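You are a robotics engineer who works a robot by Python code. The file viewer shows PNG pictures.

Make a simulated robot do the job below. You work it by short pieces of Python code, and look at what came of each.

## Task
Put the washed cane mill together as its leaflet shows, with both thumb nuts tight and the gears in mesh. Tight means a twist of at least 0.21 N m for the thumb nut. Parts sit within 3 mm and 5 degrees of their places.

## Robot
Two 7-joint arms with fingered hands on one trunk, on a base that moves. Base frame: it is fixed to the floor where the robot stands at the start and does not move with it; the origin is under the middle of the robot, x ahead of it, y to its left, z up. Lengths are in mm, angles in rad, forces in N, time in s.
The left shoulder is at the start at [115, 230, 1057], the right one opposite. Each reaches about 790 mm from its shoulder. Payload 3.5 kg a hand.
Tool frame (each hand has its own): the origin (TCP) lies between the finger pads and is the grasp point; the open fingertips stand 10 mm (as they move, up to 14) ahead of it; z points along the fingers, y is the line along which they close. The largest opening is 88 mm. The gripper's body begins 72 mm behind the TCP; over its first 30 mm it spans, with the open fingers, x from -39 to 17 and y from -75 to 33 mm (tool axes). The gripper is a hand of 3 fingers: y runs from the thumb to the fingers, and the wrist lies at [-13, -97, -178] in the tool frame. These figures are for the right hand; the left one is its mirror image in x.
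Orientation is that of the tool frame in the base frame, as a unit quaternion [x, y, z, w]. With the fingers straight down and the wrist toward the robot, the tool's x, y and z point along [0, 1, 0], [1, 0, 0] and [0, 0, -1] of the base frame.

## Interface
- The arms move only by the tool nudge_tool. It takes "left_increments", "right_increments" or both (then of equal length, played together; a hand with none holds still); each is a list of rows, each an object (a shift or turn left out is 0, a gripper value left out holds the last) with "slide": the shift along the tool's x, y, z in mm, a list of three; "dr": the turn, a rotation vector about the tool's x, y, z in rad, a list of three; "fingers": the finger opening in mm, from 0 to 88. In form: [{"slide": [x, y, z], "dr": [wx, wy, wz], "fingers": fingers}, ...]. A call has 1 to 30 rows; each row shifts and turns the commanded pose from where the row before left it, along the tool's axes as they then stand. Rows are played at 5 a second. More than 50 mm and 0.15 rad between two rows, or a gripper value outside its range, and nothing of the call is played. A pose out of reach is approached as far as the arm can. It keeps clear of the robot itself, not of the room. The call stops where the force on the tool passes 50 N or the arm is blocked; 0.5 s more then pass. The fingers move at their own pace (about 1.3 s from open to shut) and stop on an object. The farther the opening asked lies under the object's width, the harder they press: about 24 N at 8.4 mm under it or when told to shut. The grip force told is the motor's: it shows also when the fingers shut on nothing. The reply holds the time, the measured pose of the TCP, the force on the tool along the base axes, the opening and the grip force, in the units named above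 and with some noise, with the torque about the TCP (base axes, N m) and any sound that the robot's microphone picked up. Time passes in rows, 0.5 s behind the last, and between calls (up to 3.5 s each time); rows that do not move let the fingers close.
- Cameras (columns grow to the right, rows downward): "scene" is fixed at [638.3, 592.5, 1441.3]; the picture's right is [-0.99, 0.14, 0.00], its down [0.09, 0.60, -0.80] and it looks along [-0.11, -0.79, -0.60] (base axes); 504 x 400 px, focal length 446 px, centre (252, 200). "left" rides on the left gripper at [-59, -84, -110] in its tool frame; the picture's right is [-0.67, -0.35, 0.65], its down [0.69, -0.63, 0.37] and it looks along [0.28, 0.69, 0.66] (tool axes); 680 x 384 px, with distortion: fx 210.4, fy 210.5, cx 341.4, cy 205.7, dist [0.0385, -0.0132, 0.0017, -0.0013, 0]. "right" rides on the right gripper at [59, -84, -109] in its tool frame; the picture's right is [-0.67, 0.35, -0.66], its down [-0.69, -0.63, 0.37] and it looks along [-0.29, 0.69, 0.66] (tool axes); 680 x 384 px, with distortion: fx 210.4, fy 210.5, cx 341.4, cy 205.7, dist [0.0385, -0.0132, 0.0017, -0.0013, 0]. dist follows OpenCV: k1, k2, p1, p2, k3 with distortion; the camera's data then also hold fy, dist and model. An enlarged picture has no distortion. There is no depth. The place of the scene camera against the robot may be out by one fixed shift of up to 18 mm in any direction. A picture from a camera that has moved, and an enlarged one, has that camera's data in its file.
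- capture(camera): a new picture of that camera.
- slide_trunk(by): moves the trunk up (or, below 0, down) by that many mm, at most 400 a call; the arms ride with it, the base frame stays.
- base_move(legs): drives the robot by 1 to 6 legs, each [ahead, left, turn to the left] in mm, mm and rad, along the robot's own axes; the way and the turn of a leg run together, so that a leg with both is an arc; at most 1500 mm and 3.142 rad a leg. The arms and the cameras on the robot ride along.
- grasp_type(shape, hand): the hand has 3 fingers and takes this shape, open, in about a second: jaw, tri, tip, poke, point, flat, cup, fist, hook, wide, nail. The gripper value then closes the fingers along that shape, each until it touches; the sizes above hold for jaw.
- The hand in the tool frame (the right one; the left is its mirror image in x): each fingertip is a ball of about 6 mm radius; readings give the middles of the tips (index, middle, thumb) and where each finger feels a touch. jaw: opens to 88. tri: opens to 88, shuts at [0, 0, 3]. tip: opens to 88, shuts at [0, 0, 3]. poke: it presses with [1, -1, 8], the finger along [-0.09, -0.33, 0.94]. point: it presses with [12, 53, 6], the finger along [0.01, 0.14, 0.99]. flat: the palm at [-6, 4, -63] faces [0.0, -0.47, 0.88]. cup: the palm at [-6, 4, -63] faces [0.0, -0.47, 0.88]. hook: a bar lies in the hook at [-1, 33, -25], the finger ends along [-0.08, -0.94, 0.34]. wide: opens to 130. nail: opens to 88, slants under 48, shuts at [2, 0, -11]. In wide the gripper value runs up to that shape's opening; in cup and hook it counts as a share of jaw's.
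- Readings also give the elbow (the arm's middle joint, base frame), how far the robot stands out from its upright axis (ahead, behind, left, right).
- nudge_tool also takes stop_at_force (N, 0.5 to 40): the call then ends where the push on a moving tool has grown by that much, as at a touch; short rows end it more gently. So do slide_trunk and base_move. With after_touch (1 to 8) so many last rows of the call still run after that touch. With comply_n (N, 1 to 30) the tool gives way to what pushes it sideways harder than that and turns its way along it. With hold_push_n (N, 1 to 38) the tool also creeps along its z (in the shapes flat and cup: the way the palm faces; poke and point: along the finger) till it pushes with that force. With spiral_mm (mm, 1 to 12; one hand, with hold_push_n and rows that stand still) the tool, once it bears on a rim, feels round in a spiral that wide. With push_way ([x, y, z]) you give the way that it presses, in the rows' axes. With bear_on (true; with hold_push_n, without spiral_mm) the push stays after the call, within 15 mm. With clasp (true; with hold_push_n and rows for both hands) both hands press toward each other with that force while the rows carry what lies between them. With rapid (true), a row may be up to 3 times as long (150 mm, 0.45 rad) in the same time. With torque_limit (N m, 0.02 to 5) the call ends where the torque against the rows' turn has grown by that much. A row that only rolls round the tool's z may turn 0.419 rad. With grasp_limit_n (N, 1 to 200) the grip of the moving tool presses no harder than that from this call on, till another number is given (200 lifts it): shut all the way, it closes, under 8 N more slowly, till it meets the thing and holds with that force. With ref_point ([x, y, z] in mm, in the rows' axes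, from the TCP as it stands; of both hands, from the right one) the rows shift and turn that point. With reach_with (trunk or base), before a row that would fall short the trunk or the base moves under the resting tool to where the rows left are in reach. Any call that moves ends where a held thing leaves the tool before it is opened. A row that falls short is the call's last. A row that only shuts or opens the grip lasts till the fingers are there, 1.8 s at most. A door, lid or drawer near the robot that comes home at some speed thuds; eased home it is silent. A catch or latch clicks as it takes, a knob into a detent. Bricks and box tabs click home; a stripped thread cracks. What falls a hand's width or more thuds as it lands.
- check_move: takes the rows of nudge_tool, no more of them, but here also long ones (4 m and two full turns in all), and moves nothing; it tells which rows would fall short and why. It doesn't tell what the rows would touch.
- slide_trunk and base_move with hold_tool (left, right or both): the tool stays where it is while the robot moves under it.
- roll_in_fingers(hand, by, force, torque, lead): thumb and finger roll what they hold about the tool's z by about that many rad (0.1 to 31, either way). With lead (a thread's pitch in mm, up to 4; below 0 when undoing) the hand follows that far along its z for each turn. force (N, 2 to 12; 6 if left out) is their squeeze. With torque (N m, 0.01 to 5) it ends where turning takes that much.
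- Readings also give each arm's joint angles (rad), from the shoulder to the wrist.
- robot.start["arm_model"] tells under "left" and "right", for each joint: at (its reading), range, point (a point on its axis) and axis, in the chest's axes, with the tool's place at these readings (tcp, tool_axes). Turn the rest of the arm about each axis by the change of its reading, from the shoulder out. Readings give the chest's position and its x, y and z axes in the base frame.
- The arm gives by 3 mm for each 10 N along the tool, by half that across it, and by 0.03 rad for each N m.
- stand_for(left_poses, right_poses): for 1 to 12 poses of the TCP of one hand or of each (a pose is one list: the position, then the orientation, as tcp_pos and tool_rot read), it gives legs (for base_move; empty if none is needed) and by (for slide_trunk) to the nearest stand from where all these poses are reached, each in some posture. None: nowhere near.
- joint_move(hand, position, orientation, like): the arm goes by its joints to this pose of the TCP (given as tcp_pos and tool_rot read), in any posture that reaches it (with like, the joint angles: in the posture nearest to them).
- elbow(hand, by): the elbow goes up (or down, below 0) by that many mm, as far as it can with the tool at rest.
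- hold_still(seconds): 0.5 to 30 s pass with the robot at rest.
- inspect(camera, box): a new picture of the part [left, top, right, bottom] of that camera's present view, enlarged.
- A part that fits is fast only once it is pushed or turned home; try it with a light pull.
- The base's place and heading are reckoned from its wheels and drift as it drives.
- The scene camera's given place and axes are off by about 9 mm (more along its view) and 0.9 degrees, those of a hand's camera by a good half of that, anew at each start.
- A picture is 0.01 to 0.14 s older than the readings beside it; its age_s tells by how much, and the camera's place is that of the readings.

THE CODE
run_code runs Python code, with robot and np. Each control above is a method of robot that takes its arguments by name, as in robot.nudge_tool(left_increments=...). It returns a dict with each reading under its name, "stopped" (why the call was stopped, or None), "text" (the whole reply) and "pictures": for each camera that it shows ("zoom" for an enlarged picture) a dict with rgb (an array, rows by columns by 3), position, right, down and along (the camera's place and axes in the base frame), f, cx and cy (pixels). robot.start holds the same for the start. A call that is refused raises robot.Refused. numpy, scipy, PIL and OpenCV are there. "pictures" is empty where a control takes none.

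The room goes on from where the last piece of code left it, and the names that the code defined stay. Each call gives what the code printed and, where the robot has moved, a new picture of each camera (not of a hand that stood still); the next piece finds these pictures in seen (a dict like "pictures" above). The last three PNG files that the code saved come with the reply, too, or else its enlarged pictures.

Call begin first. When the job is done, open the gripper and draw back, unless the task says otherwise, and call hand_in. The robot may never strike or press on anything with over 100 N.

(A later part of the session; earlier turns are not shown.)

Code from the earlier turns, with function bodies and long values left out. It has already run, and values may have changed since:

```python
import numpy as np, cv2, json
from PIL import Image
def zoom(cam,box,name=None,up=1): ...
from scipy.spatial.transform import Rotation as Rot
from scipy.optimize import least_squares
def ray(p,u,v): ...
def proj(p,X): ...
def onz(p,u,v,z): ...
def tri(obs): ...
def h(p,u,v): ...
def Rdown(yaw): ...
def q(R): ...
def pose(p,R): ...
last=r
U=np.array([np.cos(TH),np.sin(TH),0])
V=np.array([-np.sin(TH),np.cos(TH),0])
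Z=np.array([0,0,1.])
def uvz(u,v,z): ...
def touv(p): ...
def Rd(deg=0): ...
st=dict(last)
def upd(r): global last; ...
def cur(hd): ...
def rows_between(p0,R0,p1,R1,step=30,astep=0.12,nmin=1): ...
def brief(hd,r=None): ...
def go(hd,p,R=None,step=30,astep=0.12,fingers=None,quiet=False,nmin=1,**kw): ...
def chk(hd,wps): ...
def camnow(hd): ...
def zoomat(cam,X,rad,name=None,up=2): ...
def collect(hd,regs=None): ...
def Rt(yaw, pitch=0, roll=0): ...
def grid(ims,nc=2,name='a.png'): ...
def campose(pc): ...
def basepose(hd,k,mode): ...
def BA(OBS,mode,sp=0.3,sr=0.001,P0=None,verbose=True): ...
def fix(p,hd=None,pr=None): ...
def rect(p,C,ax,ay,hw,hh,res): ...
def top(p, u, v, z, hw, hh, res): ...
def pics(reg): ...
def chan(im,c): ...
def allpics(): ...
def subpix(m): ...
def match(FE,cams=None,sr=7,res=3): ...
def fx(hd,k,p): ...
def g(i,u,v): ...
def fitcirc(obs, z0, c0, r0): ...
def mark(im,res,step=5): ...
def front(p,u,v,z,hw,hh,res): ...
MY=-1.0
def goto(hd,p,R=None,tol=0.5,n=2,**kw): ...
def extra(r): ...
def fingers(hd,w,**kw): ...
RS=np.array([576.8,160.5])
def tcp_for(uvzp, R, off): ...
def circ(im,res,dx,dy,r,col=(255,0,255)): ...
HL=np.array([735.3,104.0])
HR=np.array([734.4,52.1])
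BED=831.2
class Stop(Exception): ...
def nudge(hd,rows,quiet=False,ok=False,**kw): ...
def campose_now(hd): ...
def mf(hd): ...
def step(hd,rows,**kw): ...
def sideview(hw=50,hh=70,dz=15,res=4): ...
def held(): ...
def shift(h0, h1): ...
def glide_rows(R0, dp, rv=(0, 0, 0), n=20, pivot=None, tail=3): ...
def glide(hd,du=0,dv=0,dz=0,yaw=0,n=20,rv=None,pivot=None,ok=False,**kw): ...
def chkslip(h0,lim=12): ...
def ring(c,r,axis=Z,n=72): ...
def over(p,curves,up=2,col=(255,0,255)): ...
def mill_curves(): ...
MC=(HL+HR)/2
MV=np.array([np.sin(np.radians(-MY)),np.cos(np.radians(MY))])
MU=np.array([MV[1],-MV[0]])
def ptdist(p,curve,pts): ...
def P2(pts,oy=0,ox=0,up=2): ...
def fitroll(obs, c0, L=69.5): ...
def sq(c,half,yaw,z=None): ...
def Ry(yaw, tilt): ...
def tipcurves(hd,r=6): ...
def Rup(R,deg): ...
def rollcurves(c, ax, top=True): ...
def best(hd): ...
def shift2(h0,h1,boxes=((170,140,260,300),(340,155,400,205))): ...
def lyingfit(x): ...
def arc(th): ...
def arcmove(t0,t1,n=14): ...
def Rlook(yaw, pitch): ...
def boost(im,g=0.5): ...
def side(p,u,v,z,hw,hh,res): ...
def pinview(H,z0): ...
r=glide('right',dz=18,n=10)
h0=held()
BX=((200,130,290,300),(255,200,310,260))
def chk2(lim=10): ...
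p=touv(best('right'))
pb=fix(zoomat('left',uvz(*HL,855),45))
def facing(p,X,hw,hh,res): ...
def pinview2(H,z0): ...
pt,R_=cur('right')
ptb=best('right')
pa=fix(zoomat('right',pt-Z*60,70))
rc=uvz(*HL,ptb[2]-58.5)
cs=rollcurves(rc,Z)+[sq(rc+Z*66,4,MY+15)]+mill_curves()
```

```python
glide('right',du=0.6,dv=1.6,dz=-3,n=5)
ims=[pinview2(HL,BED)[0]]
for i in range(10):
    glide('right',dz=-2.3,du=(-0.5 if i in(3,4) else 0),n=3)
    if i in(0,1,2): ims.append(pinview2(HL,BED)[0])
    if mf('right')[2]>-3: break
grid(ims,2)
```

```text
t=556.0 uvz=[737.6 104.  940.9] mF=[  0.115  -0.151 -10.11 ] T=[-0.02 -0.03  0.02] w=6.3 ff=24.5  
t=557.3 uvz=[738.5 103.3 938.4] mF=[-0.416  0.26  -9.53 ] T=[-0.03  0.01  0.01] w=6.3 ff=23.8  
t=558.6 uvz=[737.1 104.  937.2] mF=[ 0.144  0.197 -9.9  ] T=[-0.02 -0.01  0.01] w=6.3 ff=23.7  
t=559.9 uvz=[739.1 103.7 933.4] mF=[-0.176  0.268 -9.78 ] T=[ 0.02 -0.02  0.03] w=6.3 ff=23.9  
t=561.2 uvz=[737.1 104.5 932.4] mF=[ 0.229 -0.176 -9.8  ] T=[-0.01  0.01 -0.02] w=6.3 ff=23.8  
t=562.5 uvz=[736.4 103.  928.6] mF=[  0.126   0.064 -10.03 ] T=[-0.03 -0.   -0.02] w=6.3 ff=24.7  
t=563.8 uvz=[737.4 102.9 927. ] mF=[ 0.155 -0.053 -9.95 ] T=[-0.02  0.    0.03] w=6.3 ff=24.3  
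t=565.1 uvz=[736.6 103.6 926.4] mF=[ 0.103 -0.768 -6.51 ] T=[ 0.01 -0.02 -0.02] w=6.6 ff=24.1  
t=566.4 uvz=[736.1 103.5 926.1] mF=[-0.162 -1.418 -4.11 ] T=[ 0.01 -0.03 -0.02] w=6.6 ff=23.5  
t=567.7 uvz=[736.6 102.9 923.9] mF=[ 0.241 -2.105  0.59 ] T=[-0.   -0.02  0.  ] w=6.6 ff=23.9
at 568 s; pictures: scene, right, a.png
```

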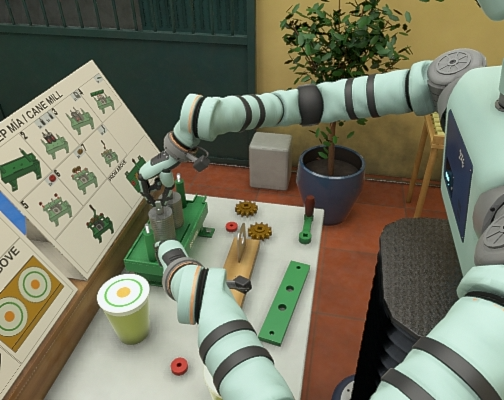

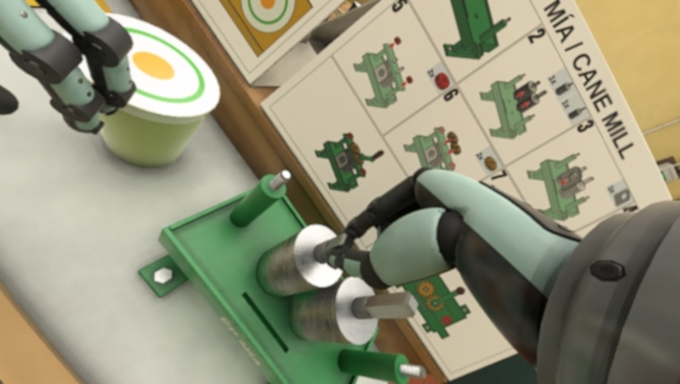

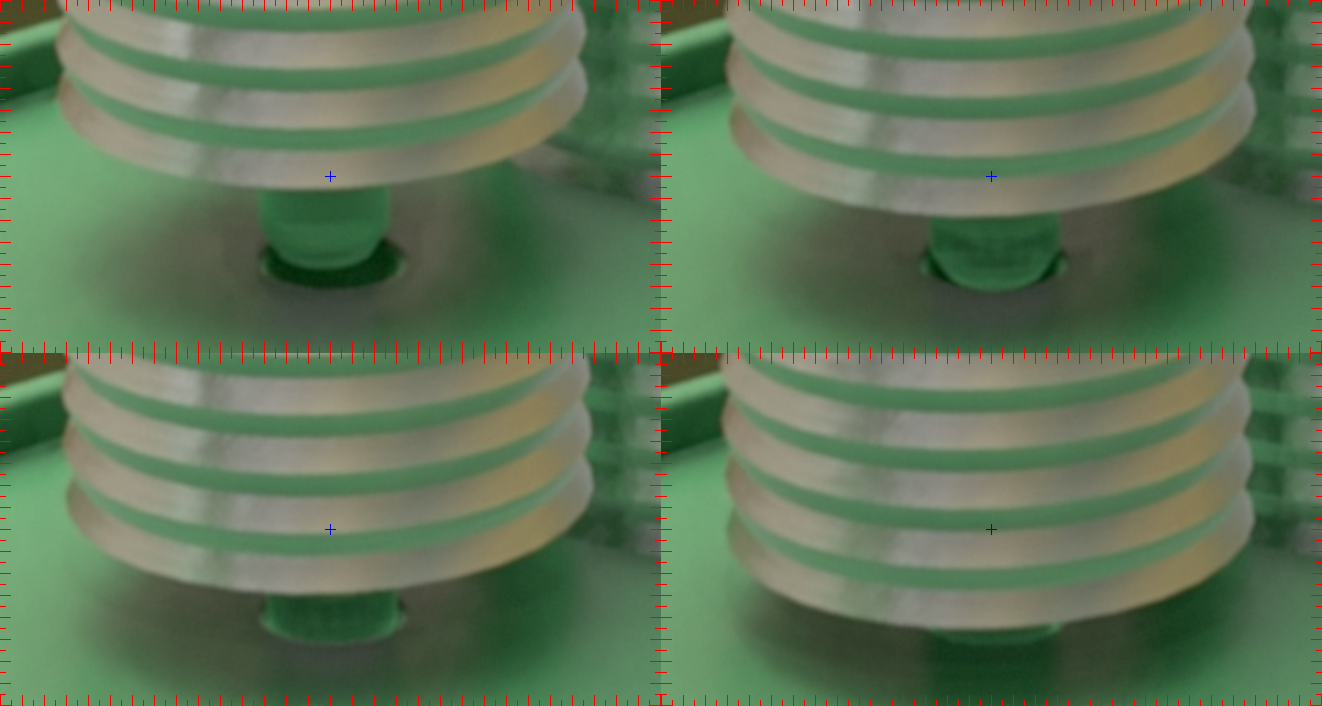

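```python
step('right',[{'fingers':28},{},{},{}])
glide('right',dz=55,n=10)
go('right',uvz(700,60,985),Rt(10))
upd(robot.hold_still(seconds=1))
pa=fix(zoomat('right',uvz(*MC,915),65)); pb=fix(zoomat('left',uvz(*MC,900),65))
cs=mill_curves()+[ring(uvz(*HR,901.4),23.9),sq(uvz(*HR,952),4,MY),ring(uvz(*HL,901.4),23.9),sq(uvz(*HL,933.2),4,MY+15)]
grid([over(pa,cs),over(pb,cs)],1)
def drawsq(im,res,half,yaw,dx=0,dy=0,col=(255,0,255)):
    h,w=im.shape[:2]; a=np.radians(yaw); e1=np.array([-np.sin(a),-np.cos(a)]); e2=np.array([-np.cos(a),np.sin(a)])
    P=np.array([[w//2+dx*res,h//2+dy*res]+half*res*(i*e1+j*e2) for i,j in((1,1),(1,-1),(-1,-1),(-1,1))])
    cv2.polylines(im,[np.round(P*16).astype(np.int32)],True,col,1,cv2.LINE_AA,4); return im
p1=fix(zoomat('right',uvz(*HL,933),20)); p2=fix(zoomat('right',uvz(*HR,952),20))
grid([drawsq(mark(top(p1,*HL,933.2,12,12,16),16),16,4,MY+15),drawsq(mark(top(p2,*HR,952,12,12,16),16),16,4,MY)],2,'b.png')
```

```text
t=571.7 uvz=[736.5 102.9 925.8] mF=[-0.122 -0.232 -1.03 ] T=[-0.   -0.02  0.06] w=28.3 ff=0.2  
t=574.3 uvz=[736.3 102.2 973.9] mF=[ 0.134 -0.145  0.13 ] T=[ 0.02 -0.02 -0.03] w=28.3 ff=0.0  
t=575.2 right uvz=[700.   61.4 986.8] yaw=10.0 tilt=[ 0.4 -0.2] F=[-0.5 -0.1 -0.3] T=[0. 0. 0.] w=28.3 ff=0.1 stop=None
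at 576 s; pictures: scene, right, a.png, b.png
```

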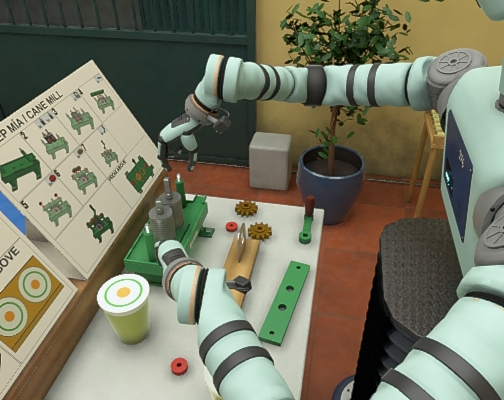

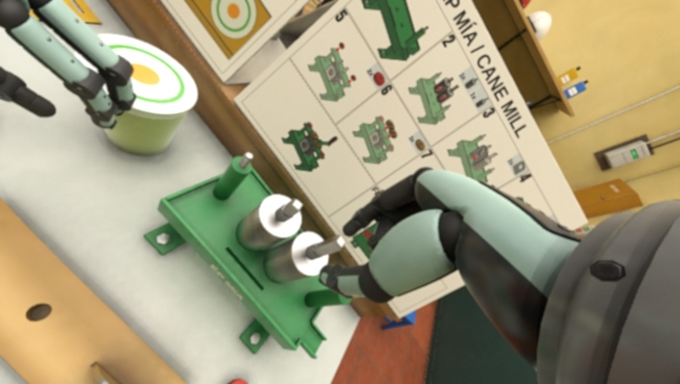

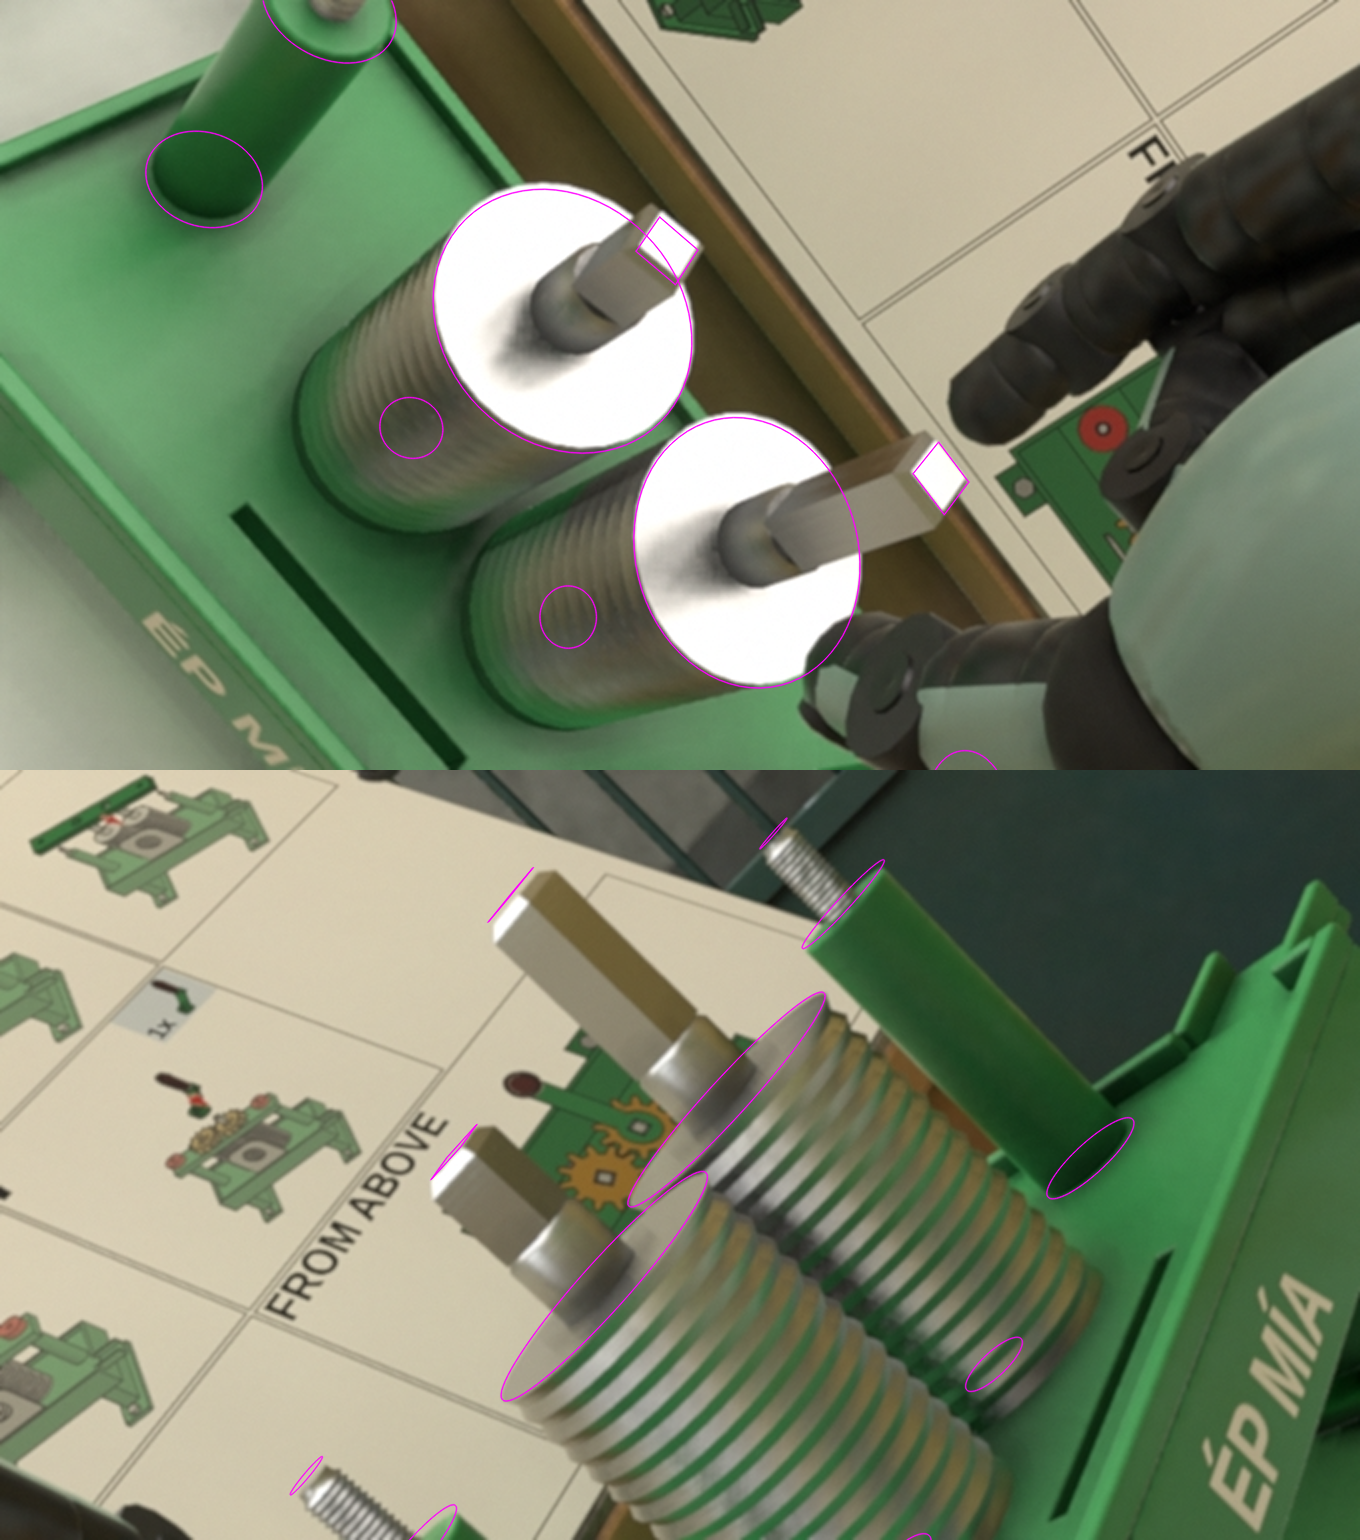

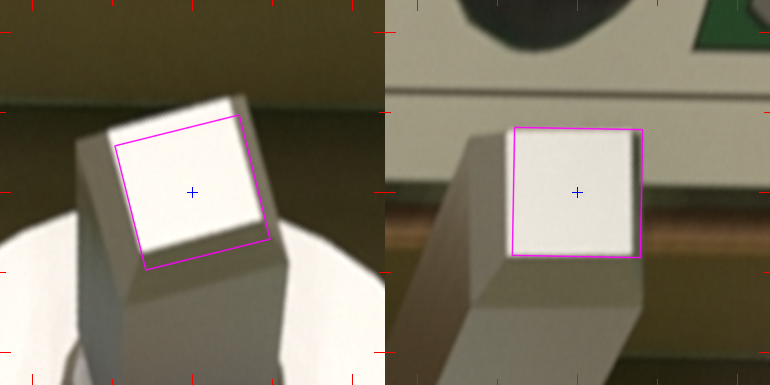

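```python
upd(robot.grasp_type(shape='tri',hand='right')); fingers('right',22)
Rg=Rt(MY)
go('right',uvz(620,60,960),Rg)
go('right',uvz(576,67.3,868),Rg,step=20)
upd(robot.hold_still(seconds=0.5))
def platecurves(c,R,H=75):  # c: middle of top edge; R columns: width dir, normal, up
    w,n,u=R[:,0],R[:,1],R[:,2]; out=[]
    a=np.linspace(0,np.pi/2,8)
    pts=[(-32,-H)]+[(-17-15*np.cos(t),-15+15*np.sin(t)) for t in a]+[(17+15*np.sin(t),-15+15*np.cos(t)) for t in a]+[(32,-H),(-32,-H)]
    for s_ in(-1.5,1.5): out.append(np.array([c+x*w+y*u+s_*n for x,y in pts]))
    out.append(ring(c-27.7*u-1.5*n,16,n)); return out
MUv=uvz(*MU,0); MVv=uvz(*MV,0); RP=np.stack([MVv,MUv,Z],1)
PC=uvz(575.6,67.4,844.5)
pa=fix(zoomat('right',uvz(576,67,825),50)); pb=fix(zoomat('left',uvz(576,67,825),55))
cs=platecurves(PC,RP,62)
grid([over(pa,cs),over(pb,cs)],1); print(touv(best('right')),st['right_fingertips'])
```

```text
t=579.3 right uvz=[700.1  61.7 986.8] yaw=10.0 tilt=[ 0.3 -0.2] F=[-0.5 -0.2  1.1] T=[-0.01 -0.01 -0.01] w=22.2 ff=0.0 stop=None
   > left_mean force: [0.14, 0.04, -0.2]
   > right_mean force: [-0.13, 0.19, -0.04]
   tips [[7.2, 15.0, 3.1], [-6.9, 15.3, 2.9], [0.1, -12.8, 1.2]]
t=580.4 right uvz=[618.5  59.2 958.9] yaw=-0.9 tilt=[-0.   0.2] F=[-0.1  0.8 -0.8] T=[-0.03 -0.   -0.02] w=22.7 ff=0.1 stop=None
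t=582.0 right uvz=[576.6  67.1 868.4] yaw=-1.3 tilt=[-0.2 -0. ] F=[ 0.7 -0.4 -0.8] T=[ 0.02 -0.03  0.  ] w=22.7 ff=0.0 stop=None
[576.997  67.376 867.998] [[7.4, 16.9, 3.0], [-7.0, 16.4, 2.7], [-0.1, -18.2, 1.8]]
at 582 s; pictures: scene, right, a.png
```

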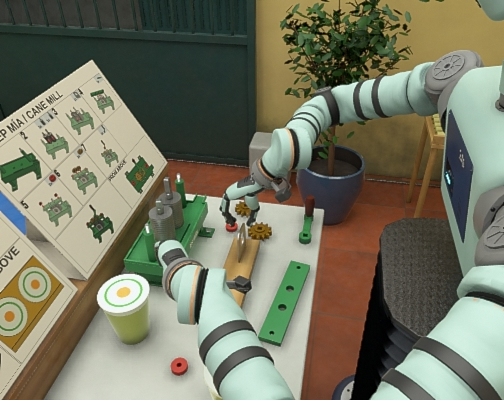

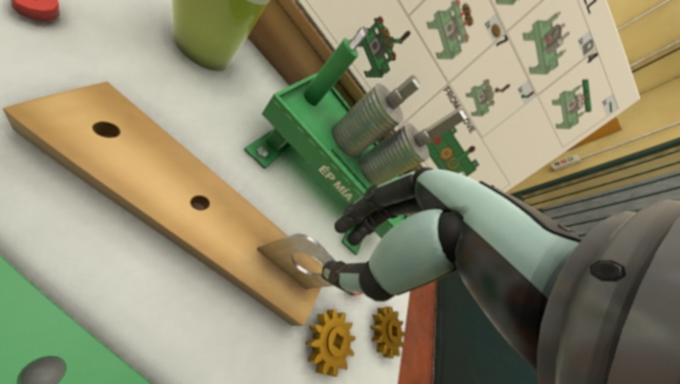

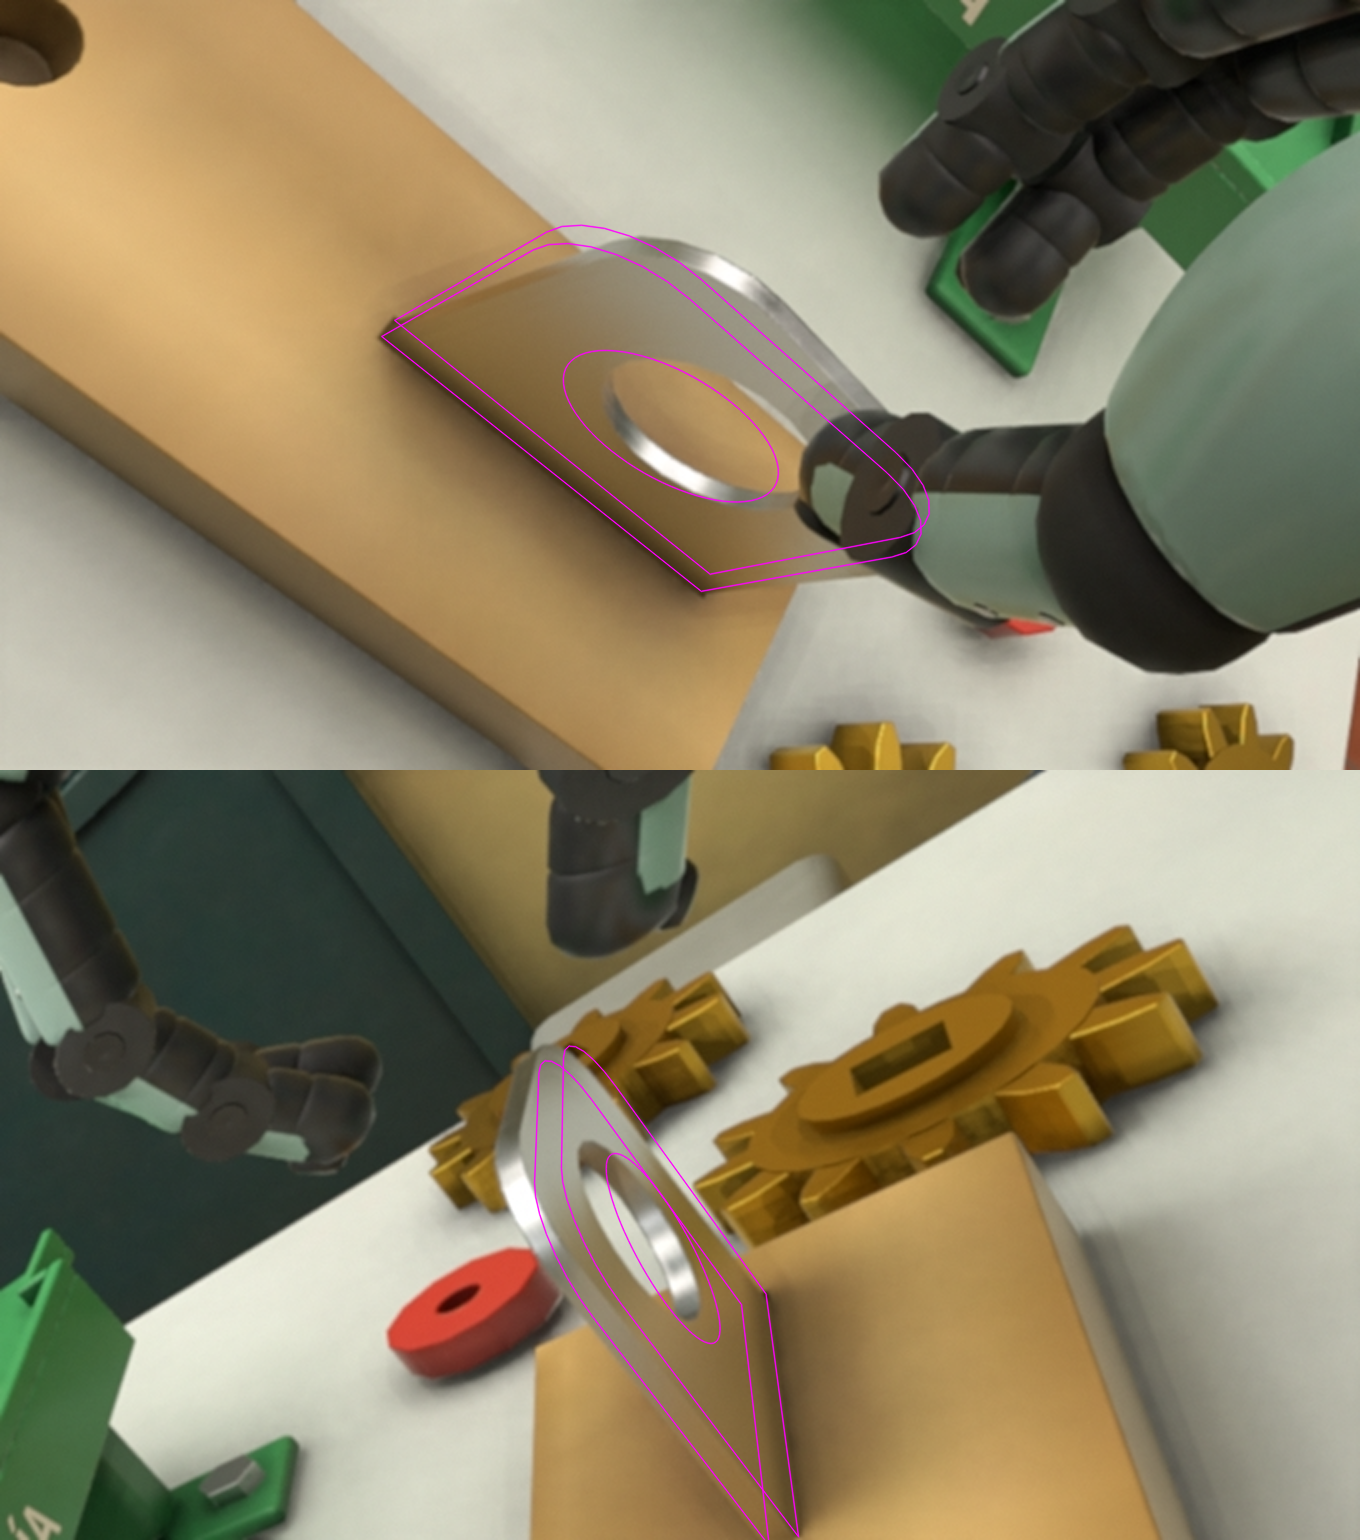

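```python
def fitplate(obs,c0,R0):
    def un(x): return c0+x[:3],Rot.from_rotvec(x[3:6]/100).as_matrix()@R0
    def f(x):
        c,R=un(x); cs=platecurves(c,R,90); r=[]
        for p,k,pts in obs: r+=ptdist(p,cs[k],pts)
        return r
    s_=least_squares(f,np.zeros(6),loss='soft_l1'); c,R=un(s_.x)
    print('top mid',touv(c),'rot%',touv(s_.x[3:]),'res',np.round(s_.fun,1)); return c,R
obs=[(pa,0,P2([(480,294),(560,266),(700,272),(760,305),(760,588),(850,578)])),(pa,1,P2([(640,238),(700,250),(770,290),(880,405)])),(pa,2,P2([(603,395),(632,455),(720,503),(780,508),(660,358)])),
(pb,1,P2([(500,1110),(497,1180),(520,1240),(600,1345),(700,1460)],770)),(pb,0,P2([(570,1052),(650,1140),(750,1270)],770)),(pb,2,P2([(590,1141),(640,1180),(690,1260),(700,1300),(688,1318),(640,1285),(583,1180)],770))]
pc_,pR=fitplate(obs,PC,RP)
cs=platecurves(pc_,pR,66)
grid([over(pa,cs),over(pb,cs)],1)
```

```text
top mid [578.531  58.93  845.835] rot% [12.842  4.466 -0.871] res [3.2 3.5 2.1 0.5 0.3 0.2 1.5 2.3 1.  0.1 0.9 1.6 0.1 1.1 0.  3.2 0.5 1.1 1.3 1.5 0.2 1.1 0.5 0.2 0.6 0.5 1.3 1.7 0.5 0.7]
at 582 s; pictures: a.png
```

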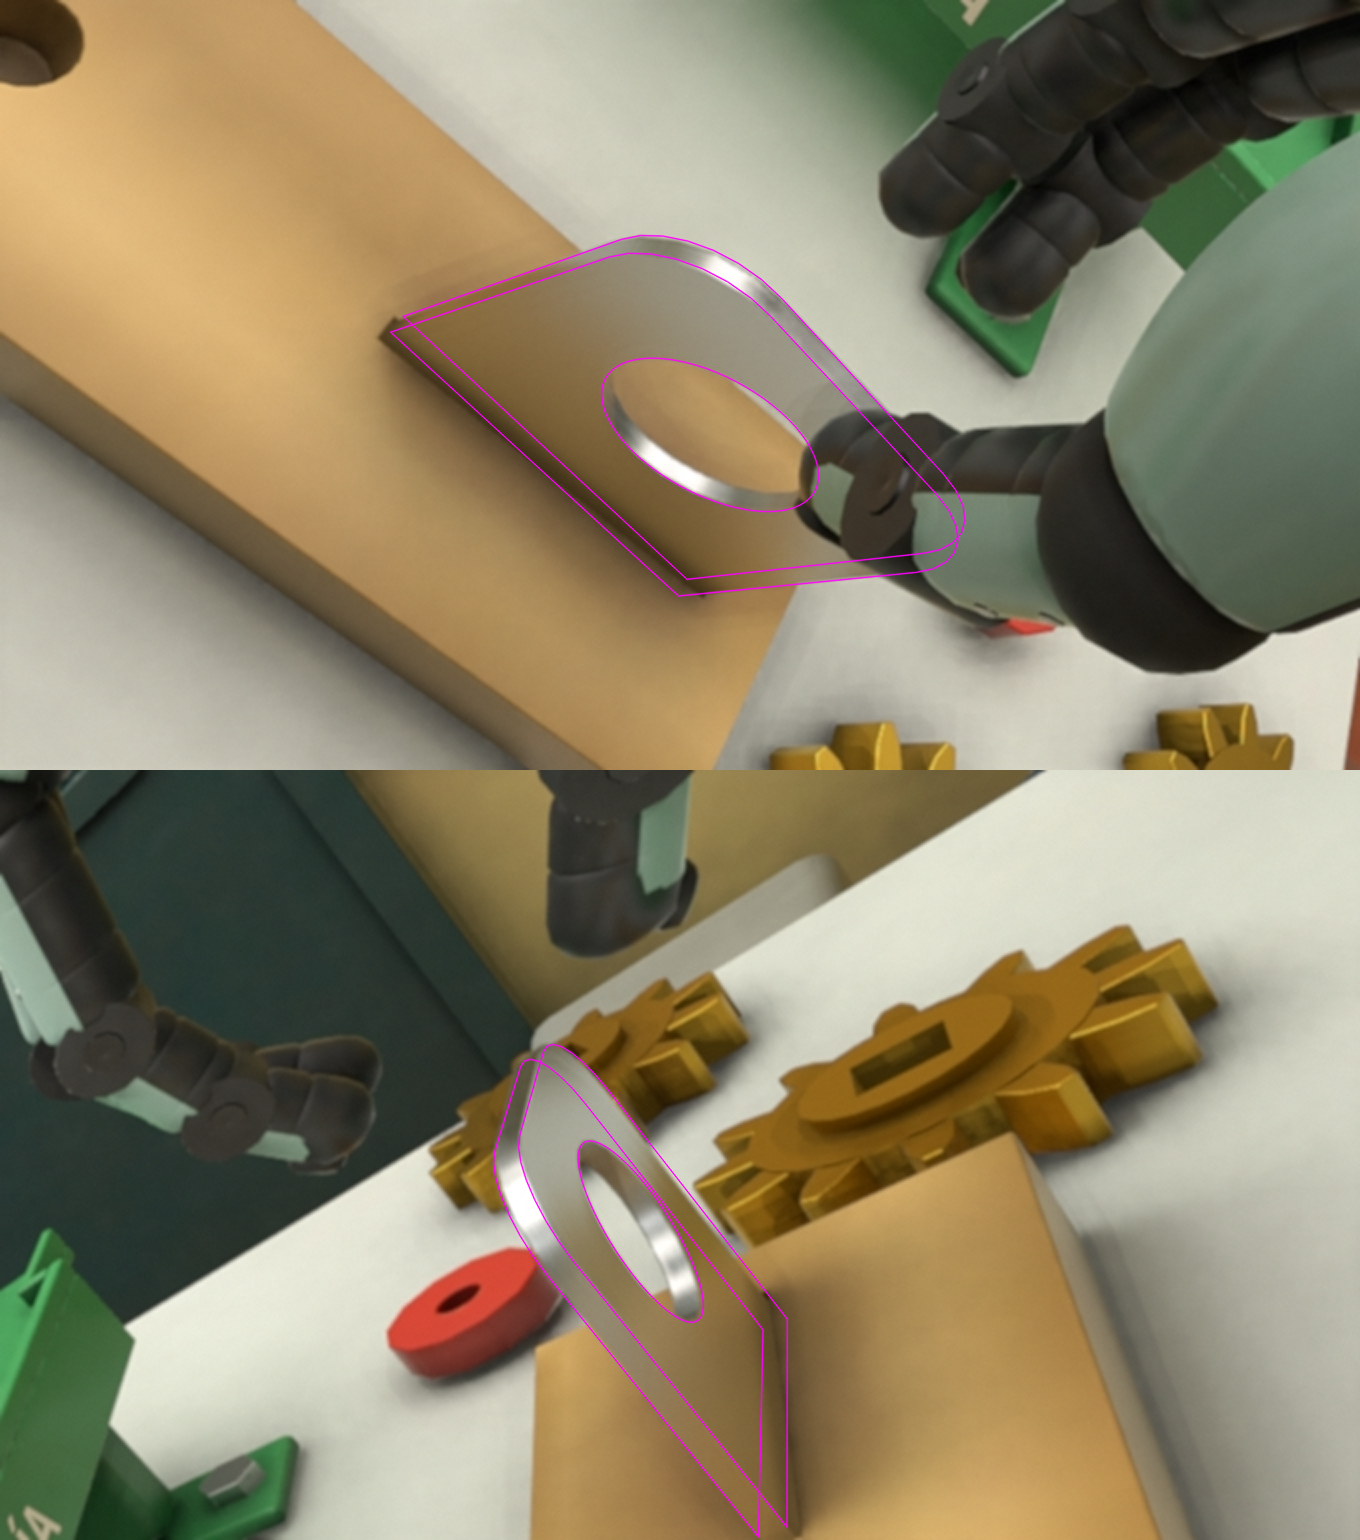

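```python
g_=touv(pc_-pR[:,2]*6)
p=touv(best('right'))
glide('right',du=g_[0]-p[0],dv=g_[1]-p[1],n=4)
glide('right',dz=g_[2]+2.8-p[2],n=8,stop_at_force=3)
r=step('right',[{'fingers':0},{},{},{}],grasp_limit_n=15); print(r.get('right_touch'),r['right_fingertips'])
for i in range(4):
    r=glide('right',du=-0.6,dv=2.0,dz=-0.5,rv=-U*0.03,pivot=(0,0,3),n=4,stop_at_force=8)
pa=fix(zoomat('right',uvz(576,67,825),50)); pb=fix(zoomat('left',uvz(576,67,825),55))
cs=platecurves(PC,RP,62)
grid([over(pa,cs),over(pb,cs)],1); brief('right')
```

```text
t=583.9 uvz=[577.7  60.5 869.5] mF=[-0.027  0.202 -0.16 ] T=[-0.04  0.02 -0.04] w=22.7 ff=0.0  
t=586.4 uvz=[578.   59.7 844.1] mF=[-0.107 -0.058 -0.12 ] T=[ 0.   -0.03  0.  ] w=22.7 ff=0.0  
t=588.1 uvz=[578.6  60.2 842.1] mF=[ 0.13  -0.009  0.19 ] T=[ 0.02 -0.02  0.  ] w=0.0 ff=14.6  
[[7.4, -1.0, 3.3], [-6.4, -1.2, 2.6], [0.0, -4.4, 1.9]] [[8.0, 2.6, 2.1], [-6.9, 3.2, 3.4], [0.2, -7.8, 2.0]]
t=589.8 uvz=[578.2  61.9 842.2] mF=[0.635 0.121 0.05 ] T=[-0.02 -0.05 -0.01] w=0.0 ff=15.1  
t=591.4 uvz=[575.9  64.7 840.8] mF=[ 0.833 -0.213 -0.06 ] T=[-0.02 -0.08 -0.03] w=0.0 ff=15.6  
t=593.0 uvz=[576.6  66.7 842.9] mF=[ 0.526 -0.243  0.27 ] T=[ 0.   -0.04 -0.01] w=0.0 ff=15.1  
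t=594.5 uvz=[575.5  67.1 840.4] mF=[ 0.636 -0.037  0.24 ] T=[ 0.   -0.04  0.03] w=0.0 ff=14.7  
t=594.5 right uvz=[575.5  67.1 840.4] yaw=-1.0 tilt=[-0. -7.] F=[ 0.7 -0.8 -0.4] T=[ 0.   -0.04  0.03] w=0.0 ff=14.7 stop=None
at 595 s; pictures: scene, right, a.png
```

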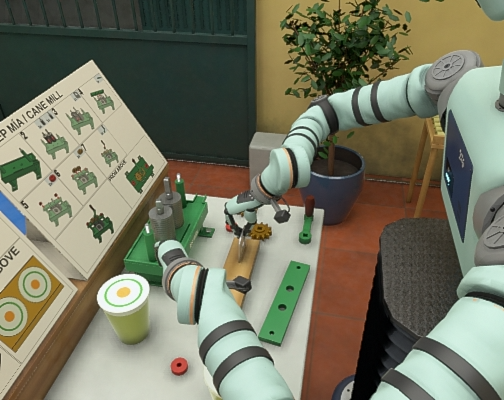

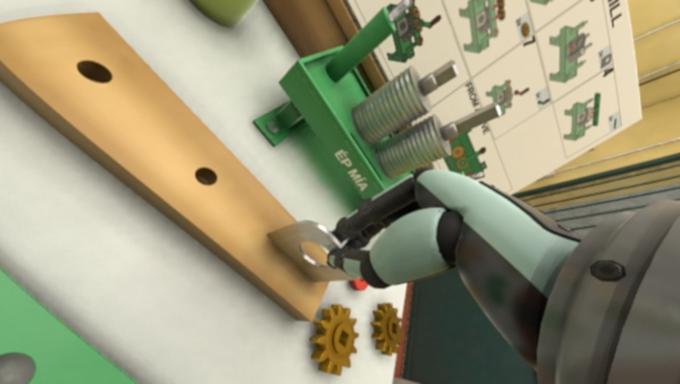

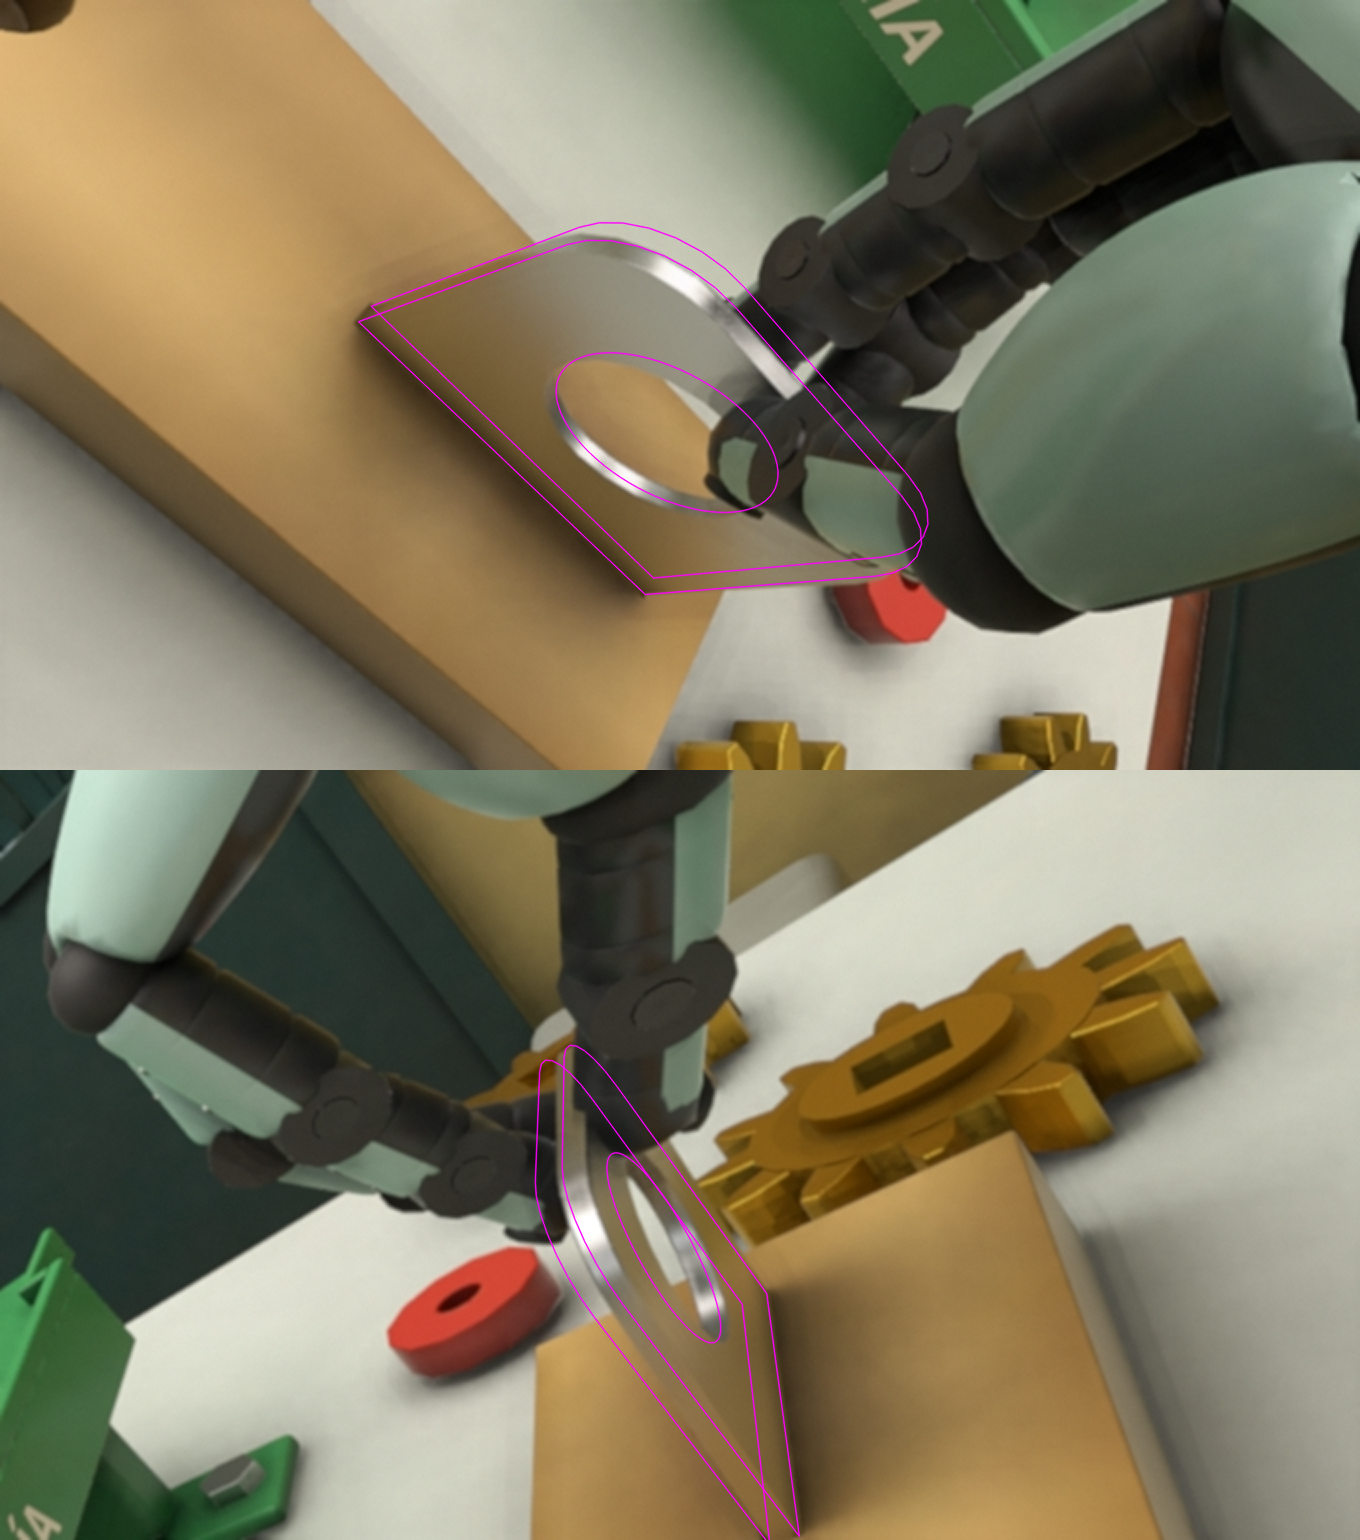

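```python
step('right',[{'fingers':14},{},{},{}])
rv=Rot.from_matrix(Rt(MY)@cur('right')[1].T).as_rotvec()
p=touv(best('right'))
glide('right',du=577.5-p[0],dv=67.3-p[1],dz=842-p[2],rv=rv,n=8); print(touv(best('right')))
r=step('right',[{'fingers':0},{},{},{}],grasp_limit_n=15); print(r.get('right_touch'),r['right_fingertips'])
z0=best('right')[2]
glide('right',dz=10,n=8,stop_at_force=5)
glide('right',dz=22,n=8,stop_at_force=5)
dz=best('right')[2]-z0
pt,R_=cur('right')
pa=fix(zoomat('right',pt-Z*35,52)); pb=fix(zoomat('left',pt-Z*35,58))
cs=platecurves(PC+Z*dz,RP,74)
grid([over(pa,cs),over(pb,cs)],1); brief('right')
```

```text
t=596.4 uvz=[575.5  67.5 840.5] mF=[ 0.102 -0.176  0.01 ] T=[ 0.01  0.01 -0.02] w=13.5 ff=0.2  
t=598.6 uvz=[576.7  66.5 842.8] mF=[ 0.177 -0.056  0.29 ] T=[ 0.02  0.01 -0.03] w=13.5 ff=0.1  
[577.453  68.016 842.67 ]
t=600.0 uvz=[576.7  66.6 842.4] mF=[0.104 0.004 0.15 ] T=[ 0.   -0.01  0.  ] w=0.0 ff=15.2  
[[7.2, 1.6, 2.9], [-6.2, 1.3, 3.0], [-0.8, -1.7, 1.5]] [[6.9, 3.6, 2.2], [-6.1, 3.2, 3.7], [-0.1, -5.5, 1.9]]
t=602.4 uvz=[577.1  66.9 852. ] mF=[ 0.196  0.014 -0.67 ] T=[-0.03  0.01 -0.03] w=0.0 ff=15.1  
t=604.8 uvz=[578.   66.1 874.9] mF=[-0.007 -0.414 -1.14 ] T=[ 0.    0.02 -0.03] w=0.0 ff=15.2  
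t=604.8 right uvz=[578.   66.1 874.9] yaw=-1.0 tilt=[-0.2 -0. ] F=[-0.2 -0.6 -0.8] T=[ 0.    0.02 -0.03] w=0.0 ff=15.2 stop=None
at 605 s; pictures: scene, right, a.png
```

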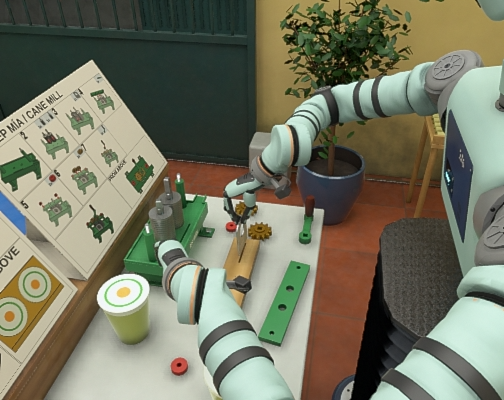

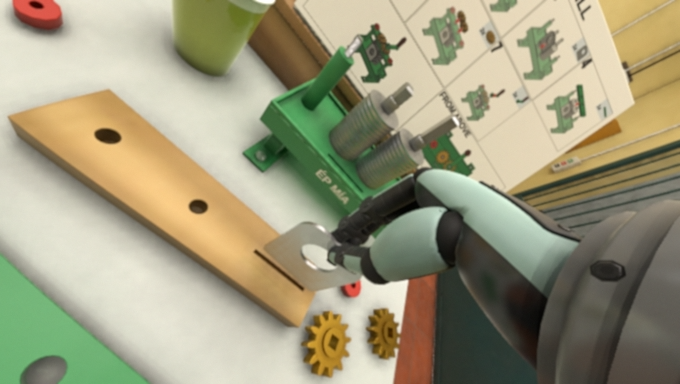

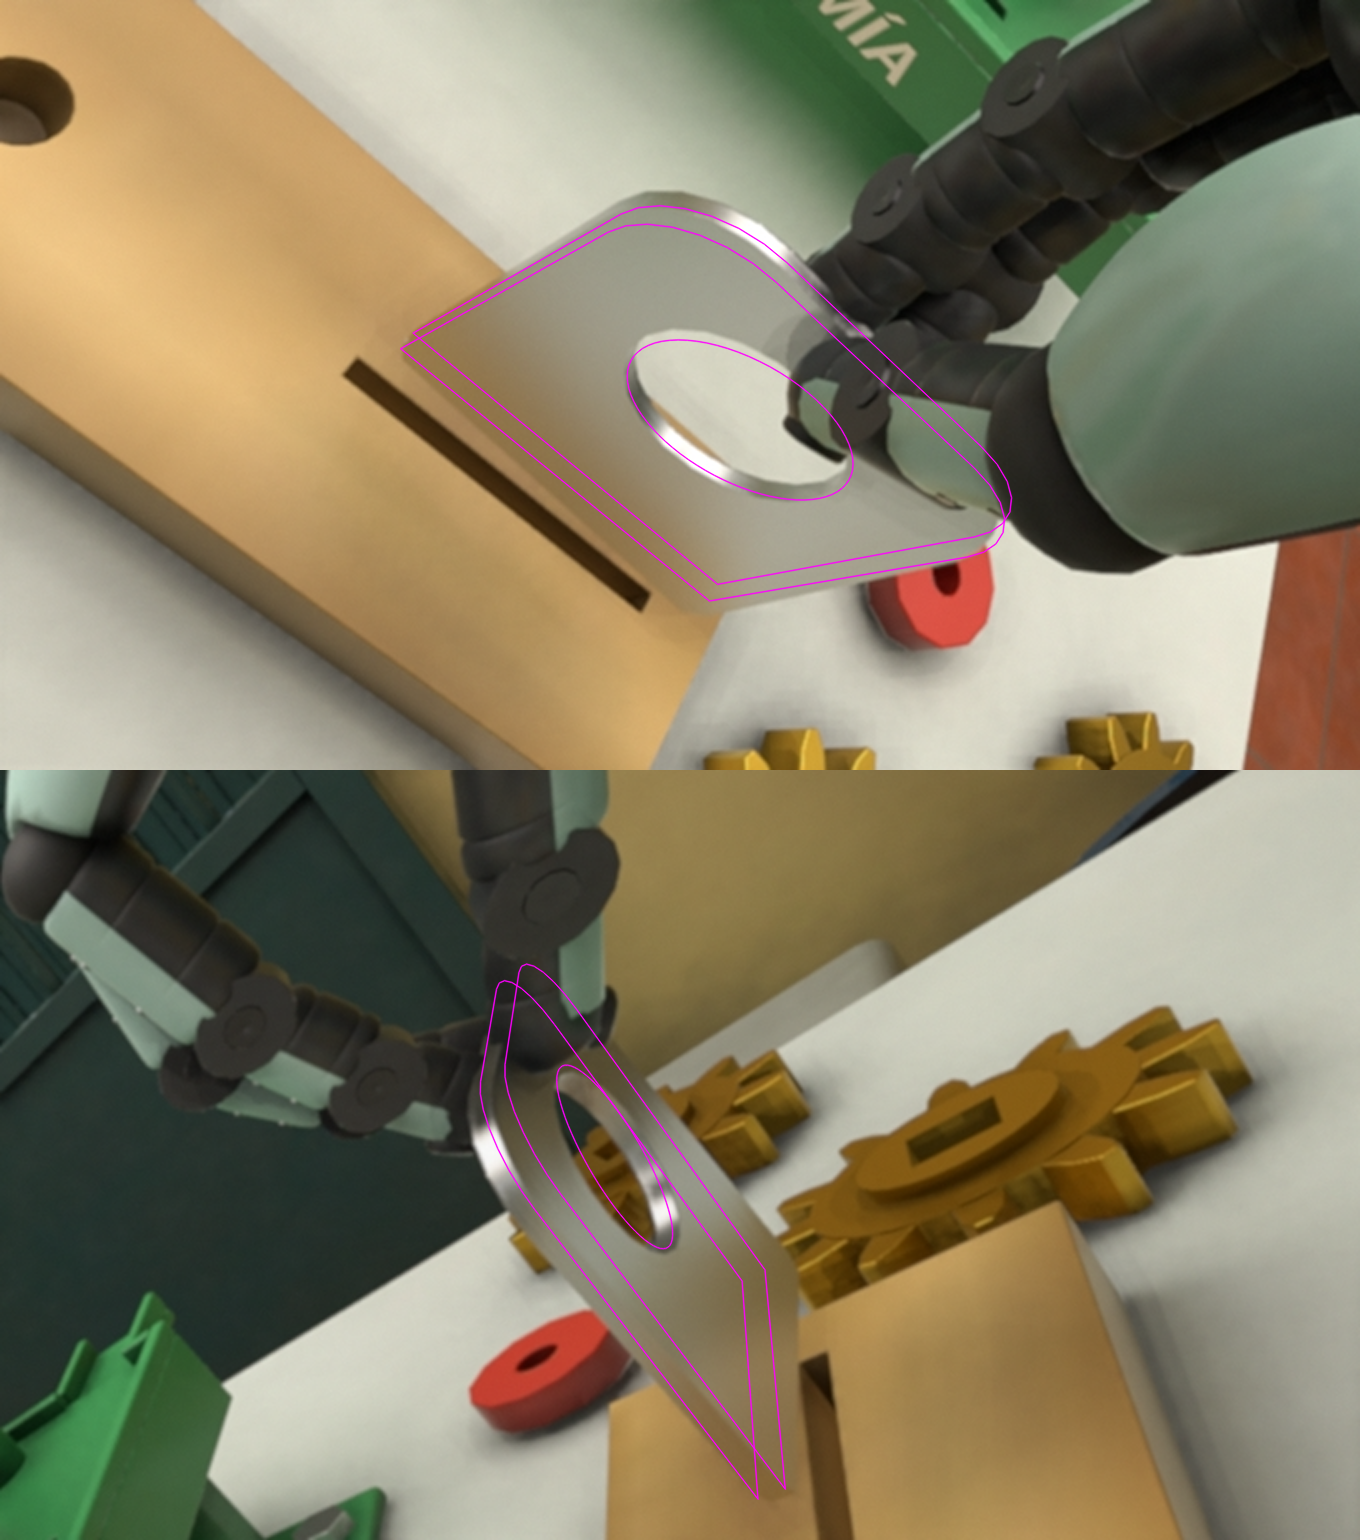

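```python
r=upd(robot.hold_still(seconds=0.5)); brief('right'); brief('left'); print(mf('right'), touv(st['right_elbow']))
ims=[]
for c in ['scene','left','right']:
    p=robot.capture(camera=c)['pictures'][c]; Image.fromarray(cv2.resize(p['rgb'],None,fx=2,fy=2,interpolation=cv2.INTER_CUBIC)).save(c+'.png')
```

```text
t=605.3 right uvz=[578.   66.1 874.9] yaw=-1.0 tilt=[-0.2 -0. ] F=[ 0.8  0.1 -1.7] T=[ 0.03 -0.03  0.01] w=0.0 ff=15.1 stop=None
t=605.3 left uvz=[663.4 252.3 893.8] yaw=-48.4 tilt=[ 19.4 -21.1] F=[-0.1  0.5 -0.6] T=[-0.03  0.01  0.01] w=24.6 ff=0.0 stop=None
[ 0.157 -0.337 -0.96 ] [ 419.785 -220.1   1009.6  ]
at 605 s; pictures: scene, scene.png, left.png, right.png
```

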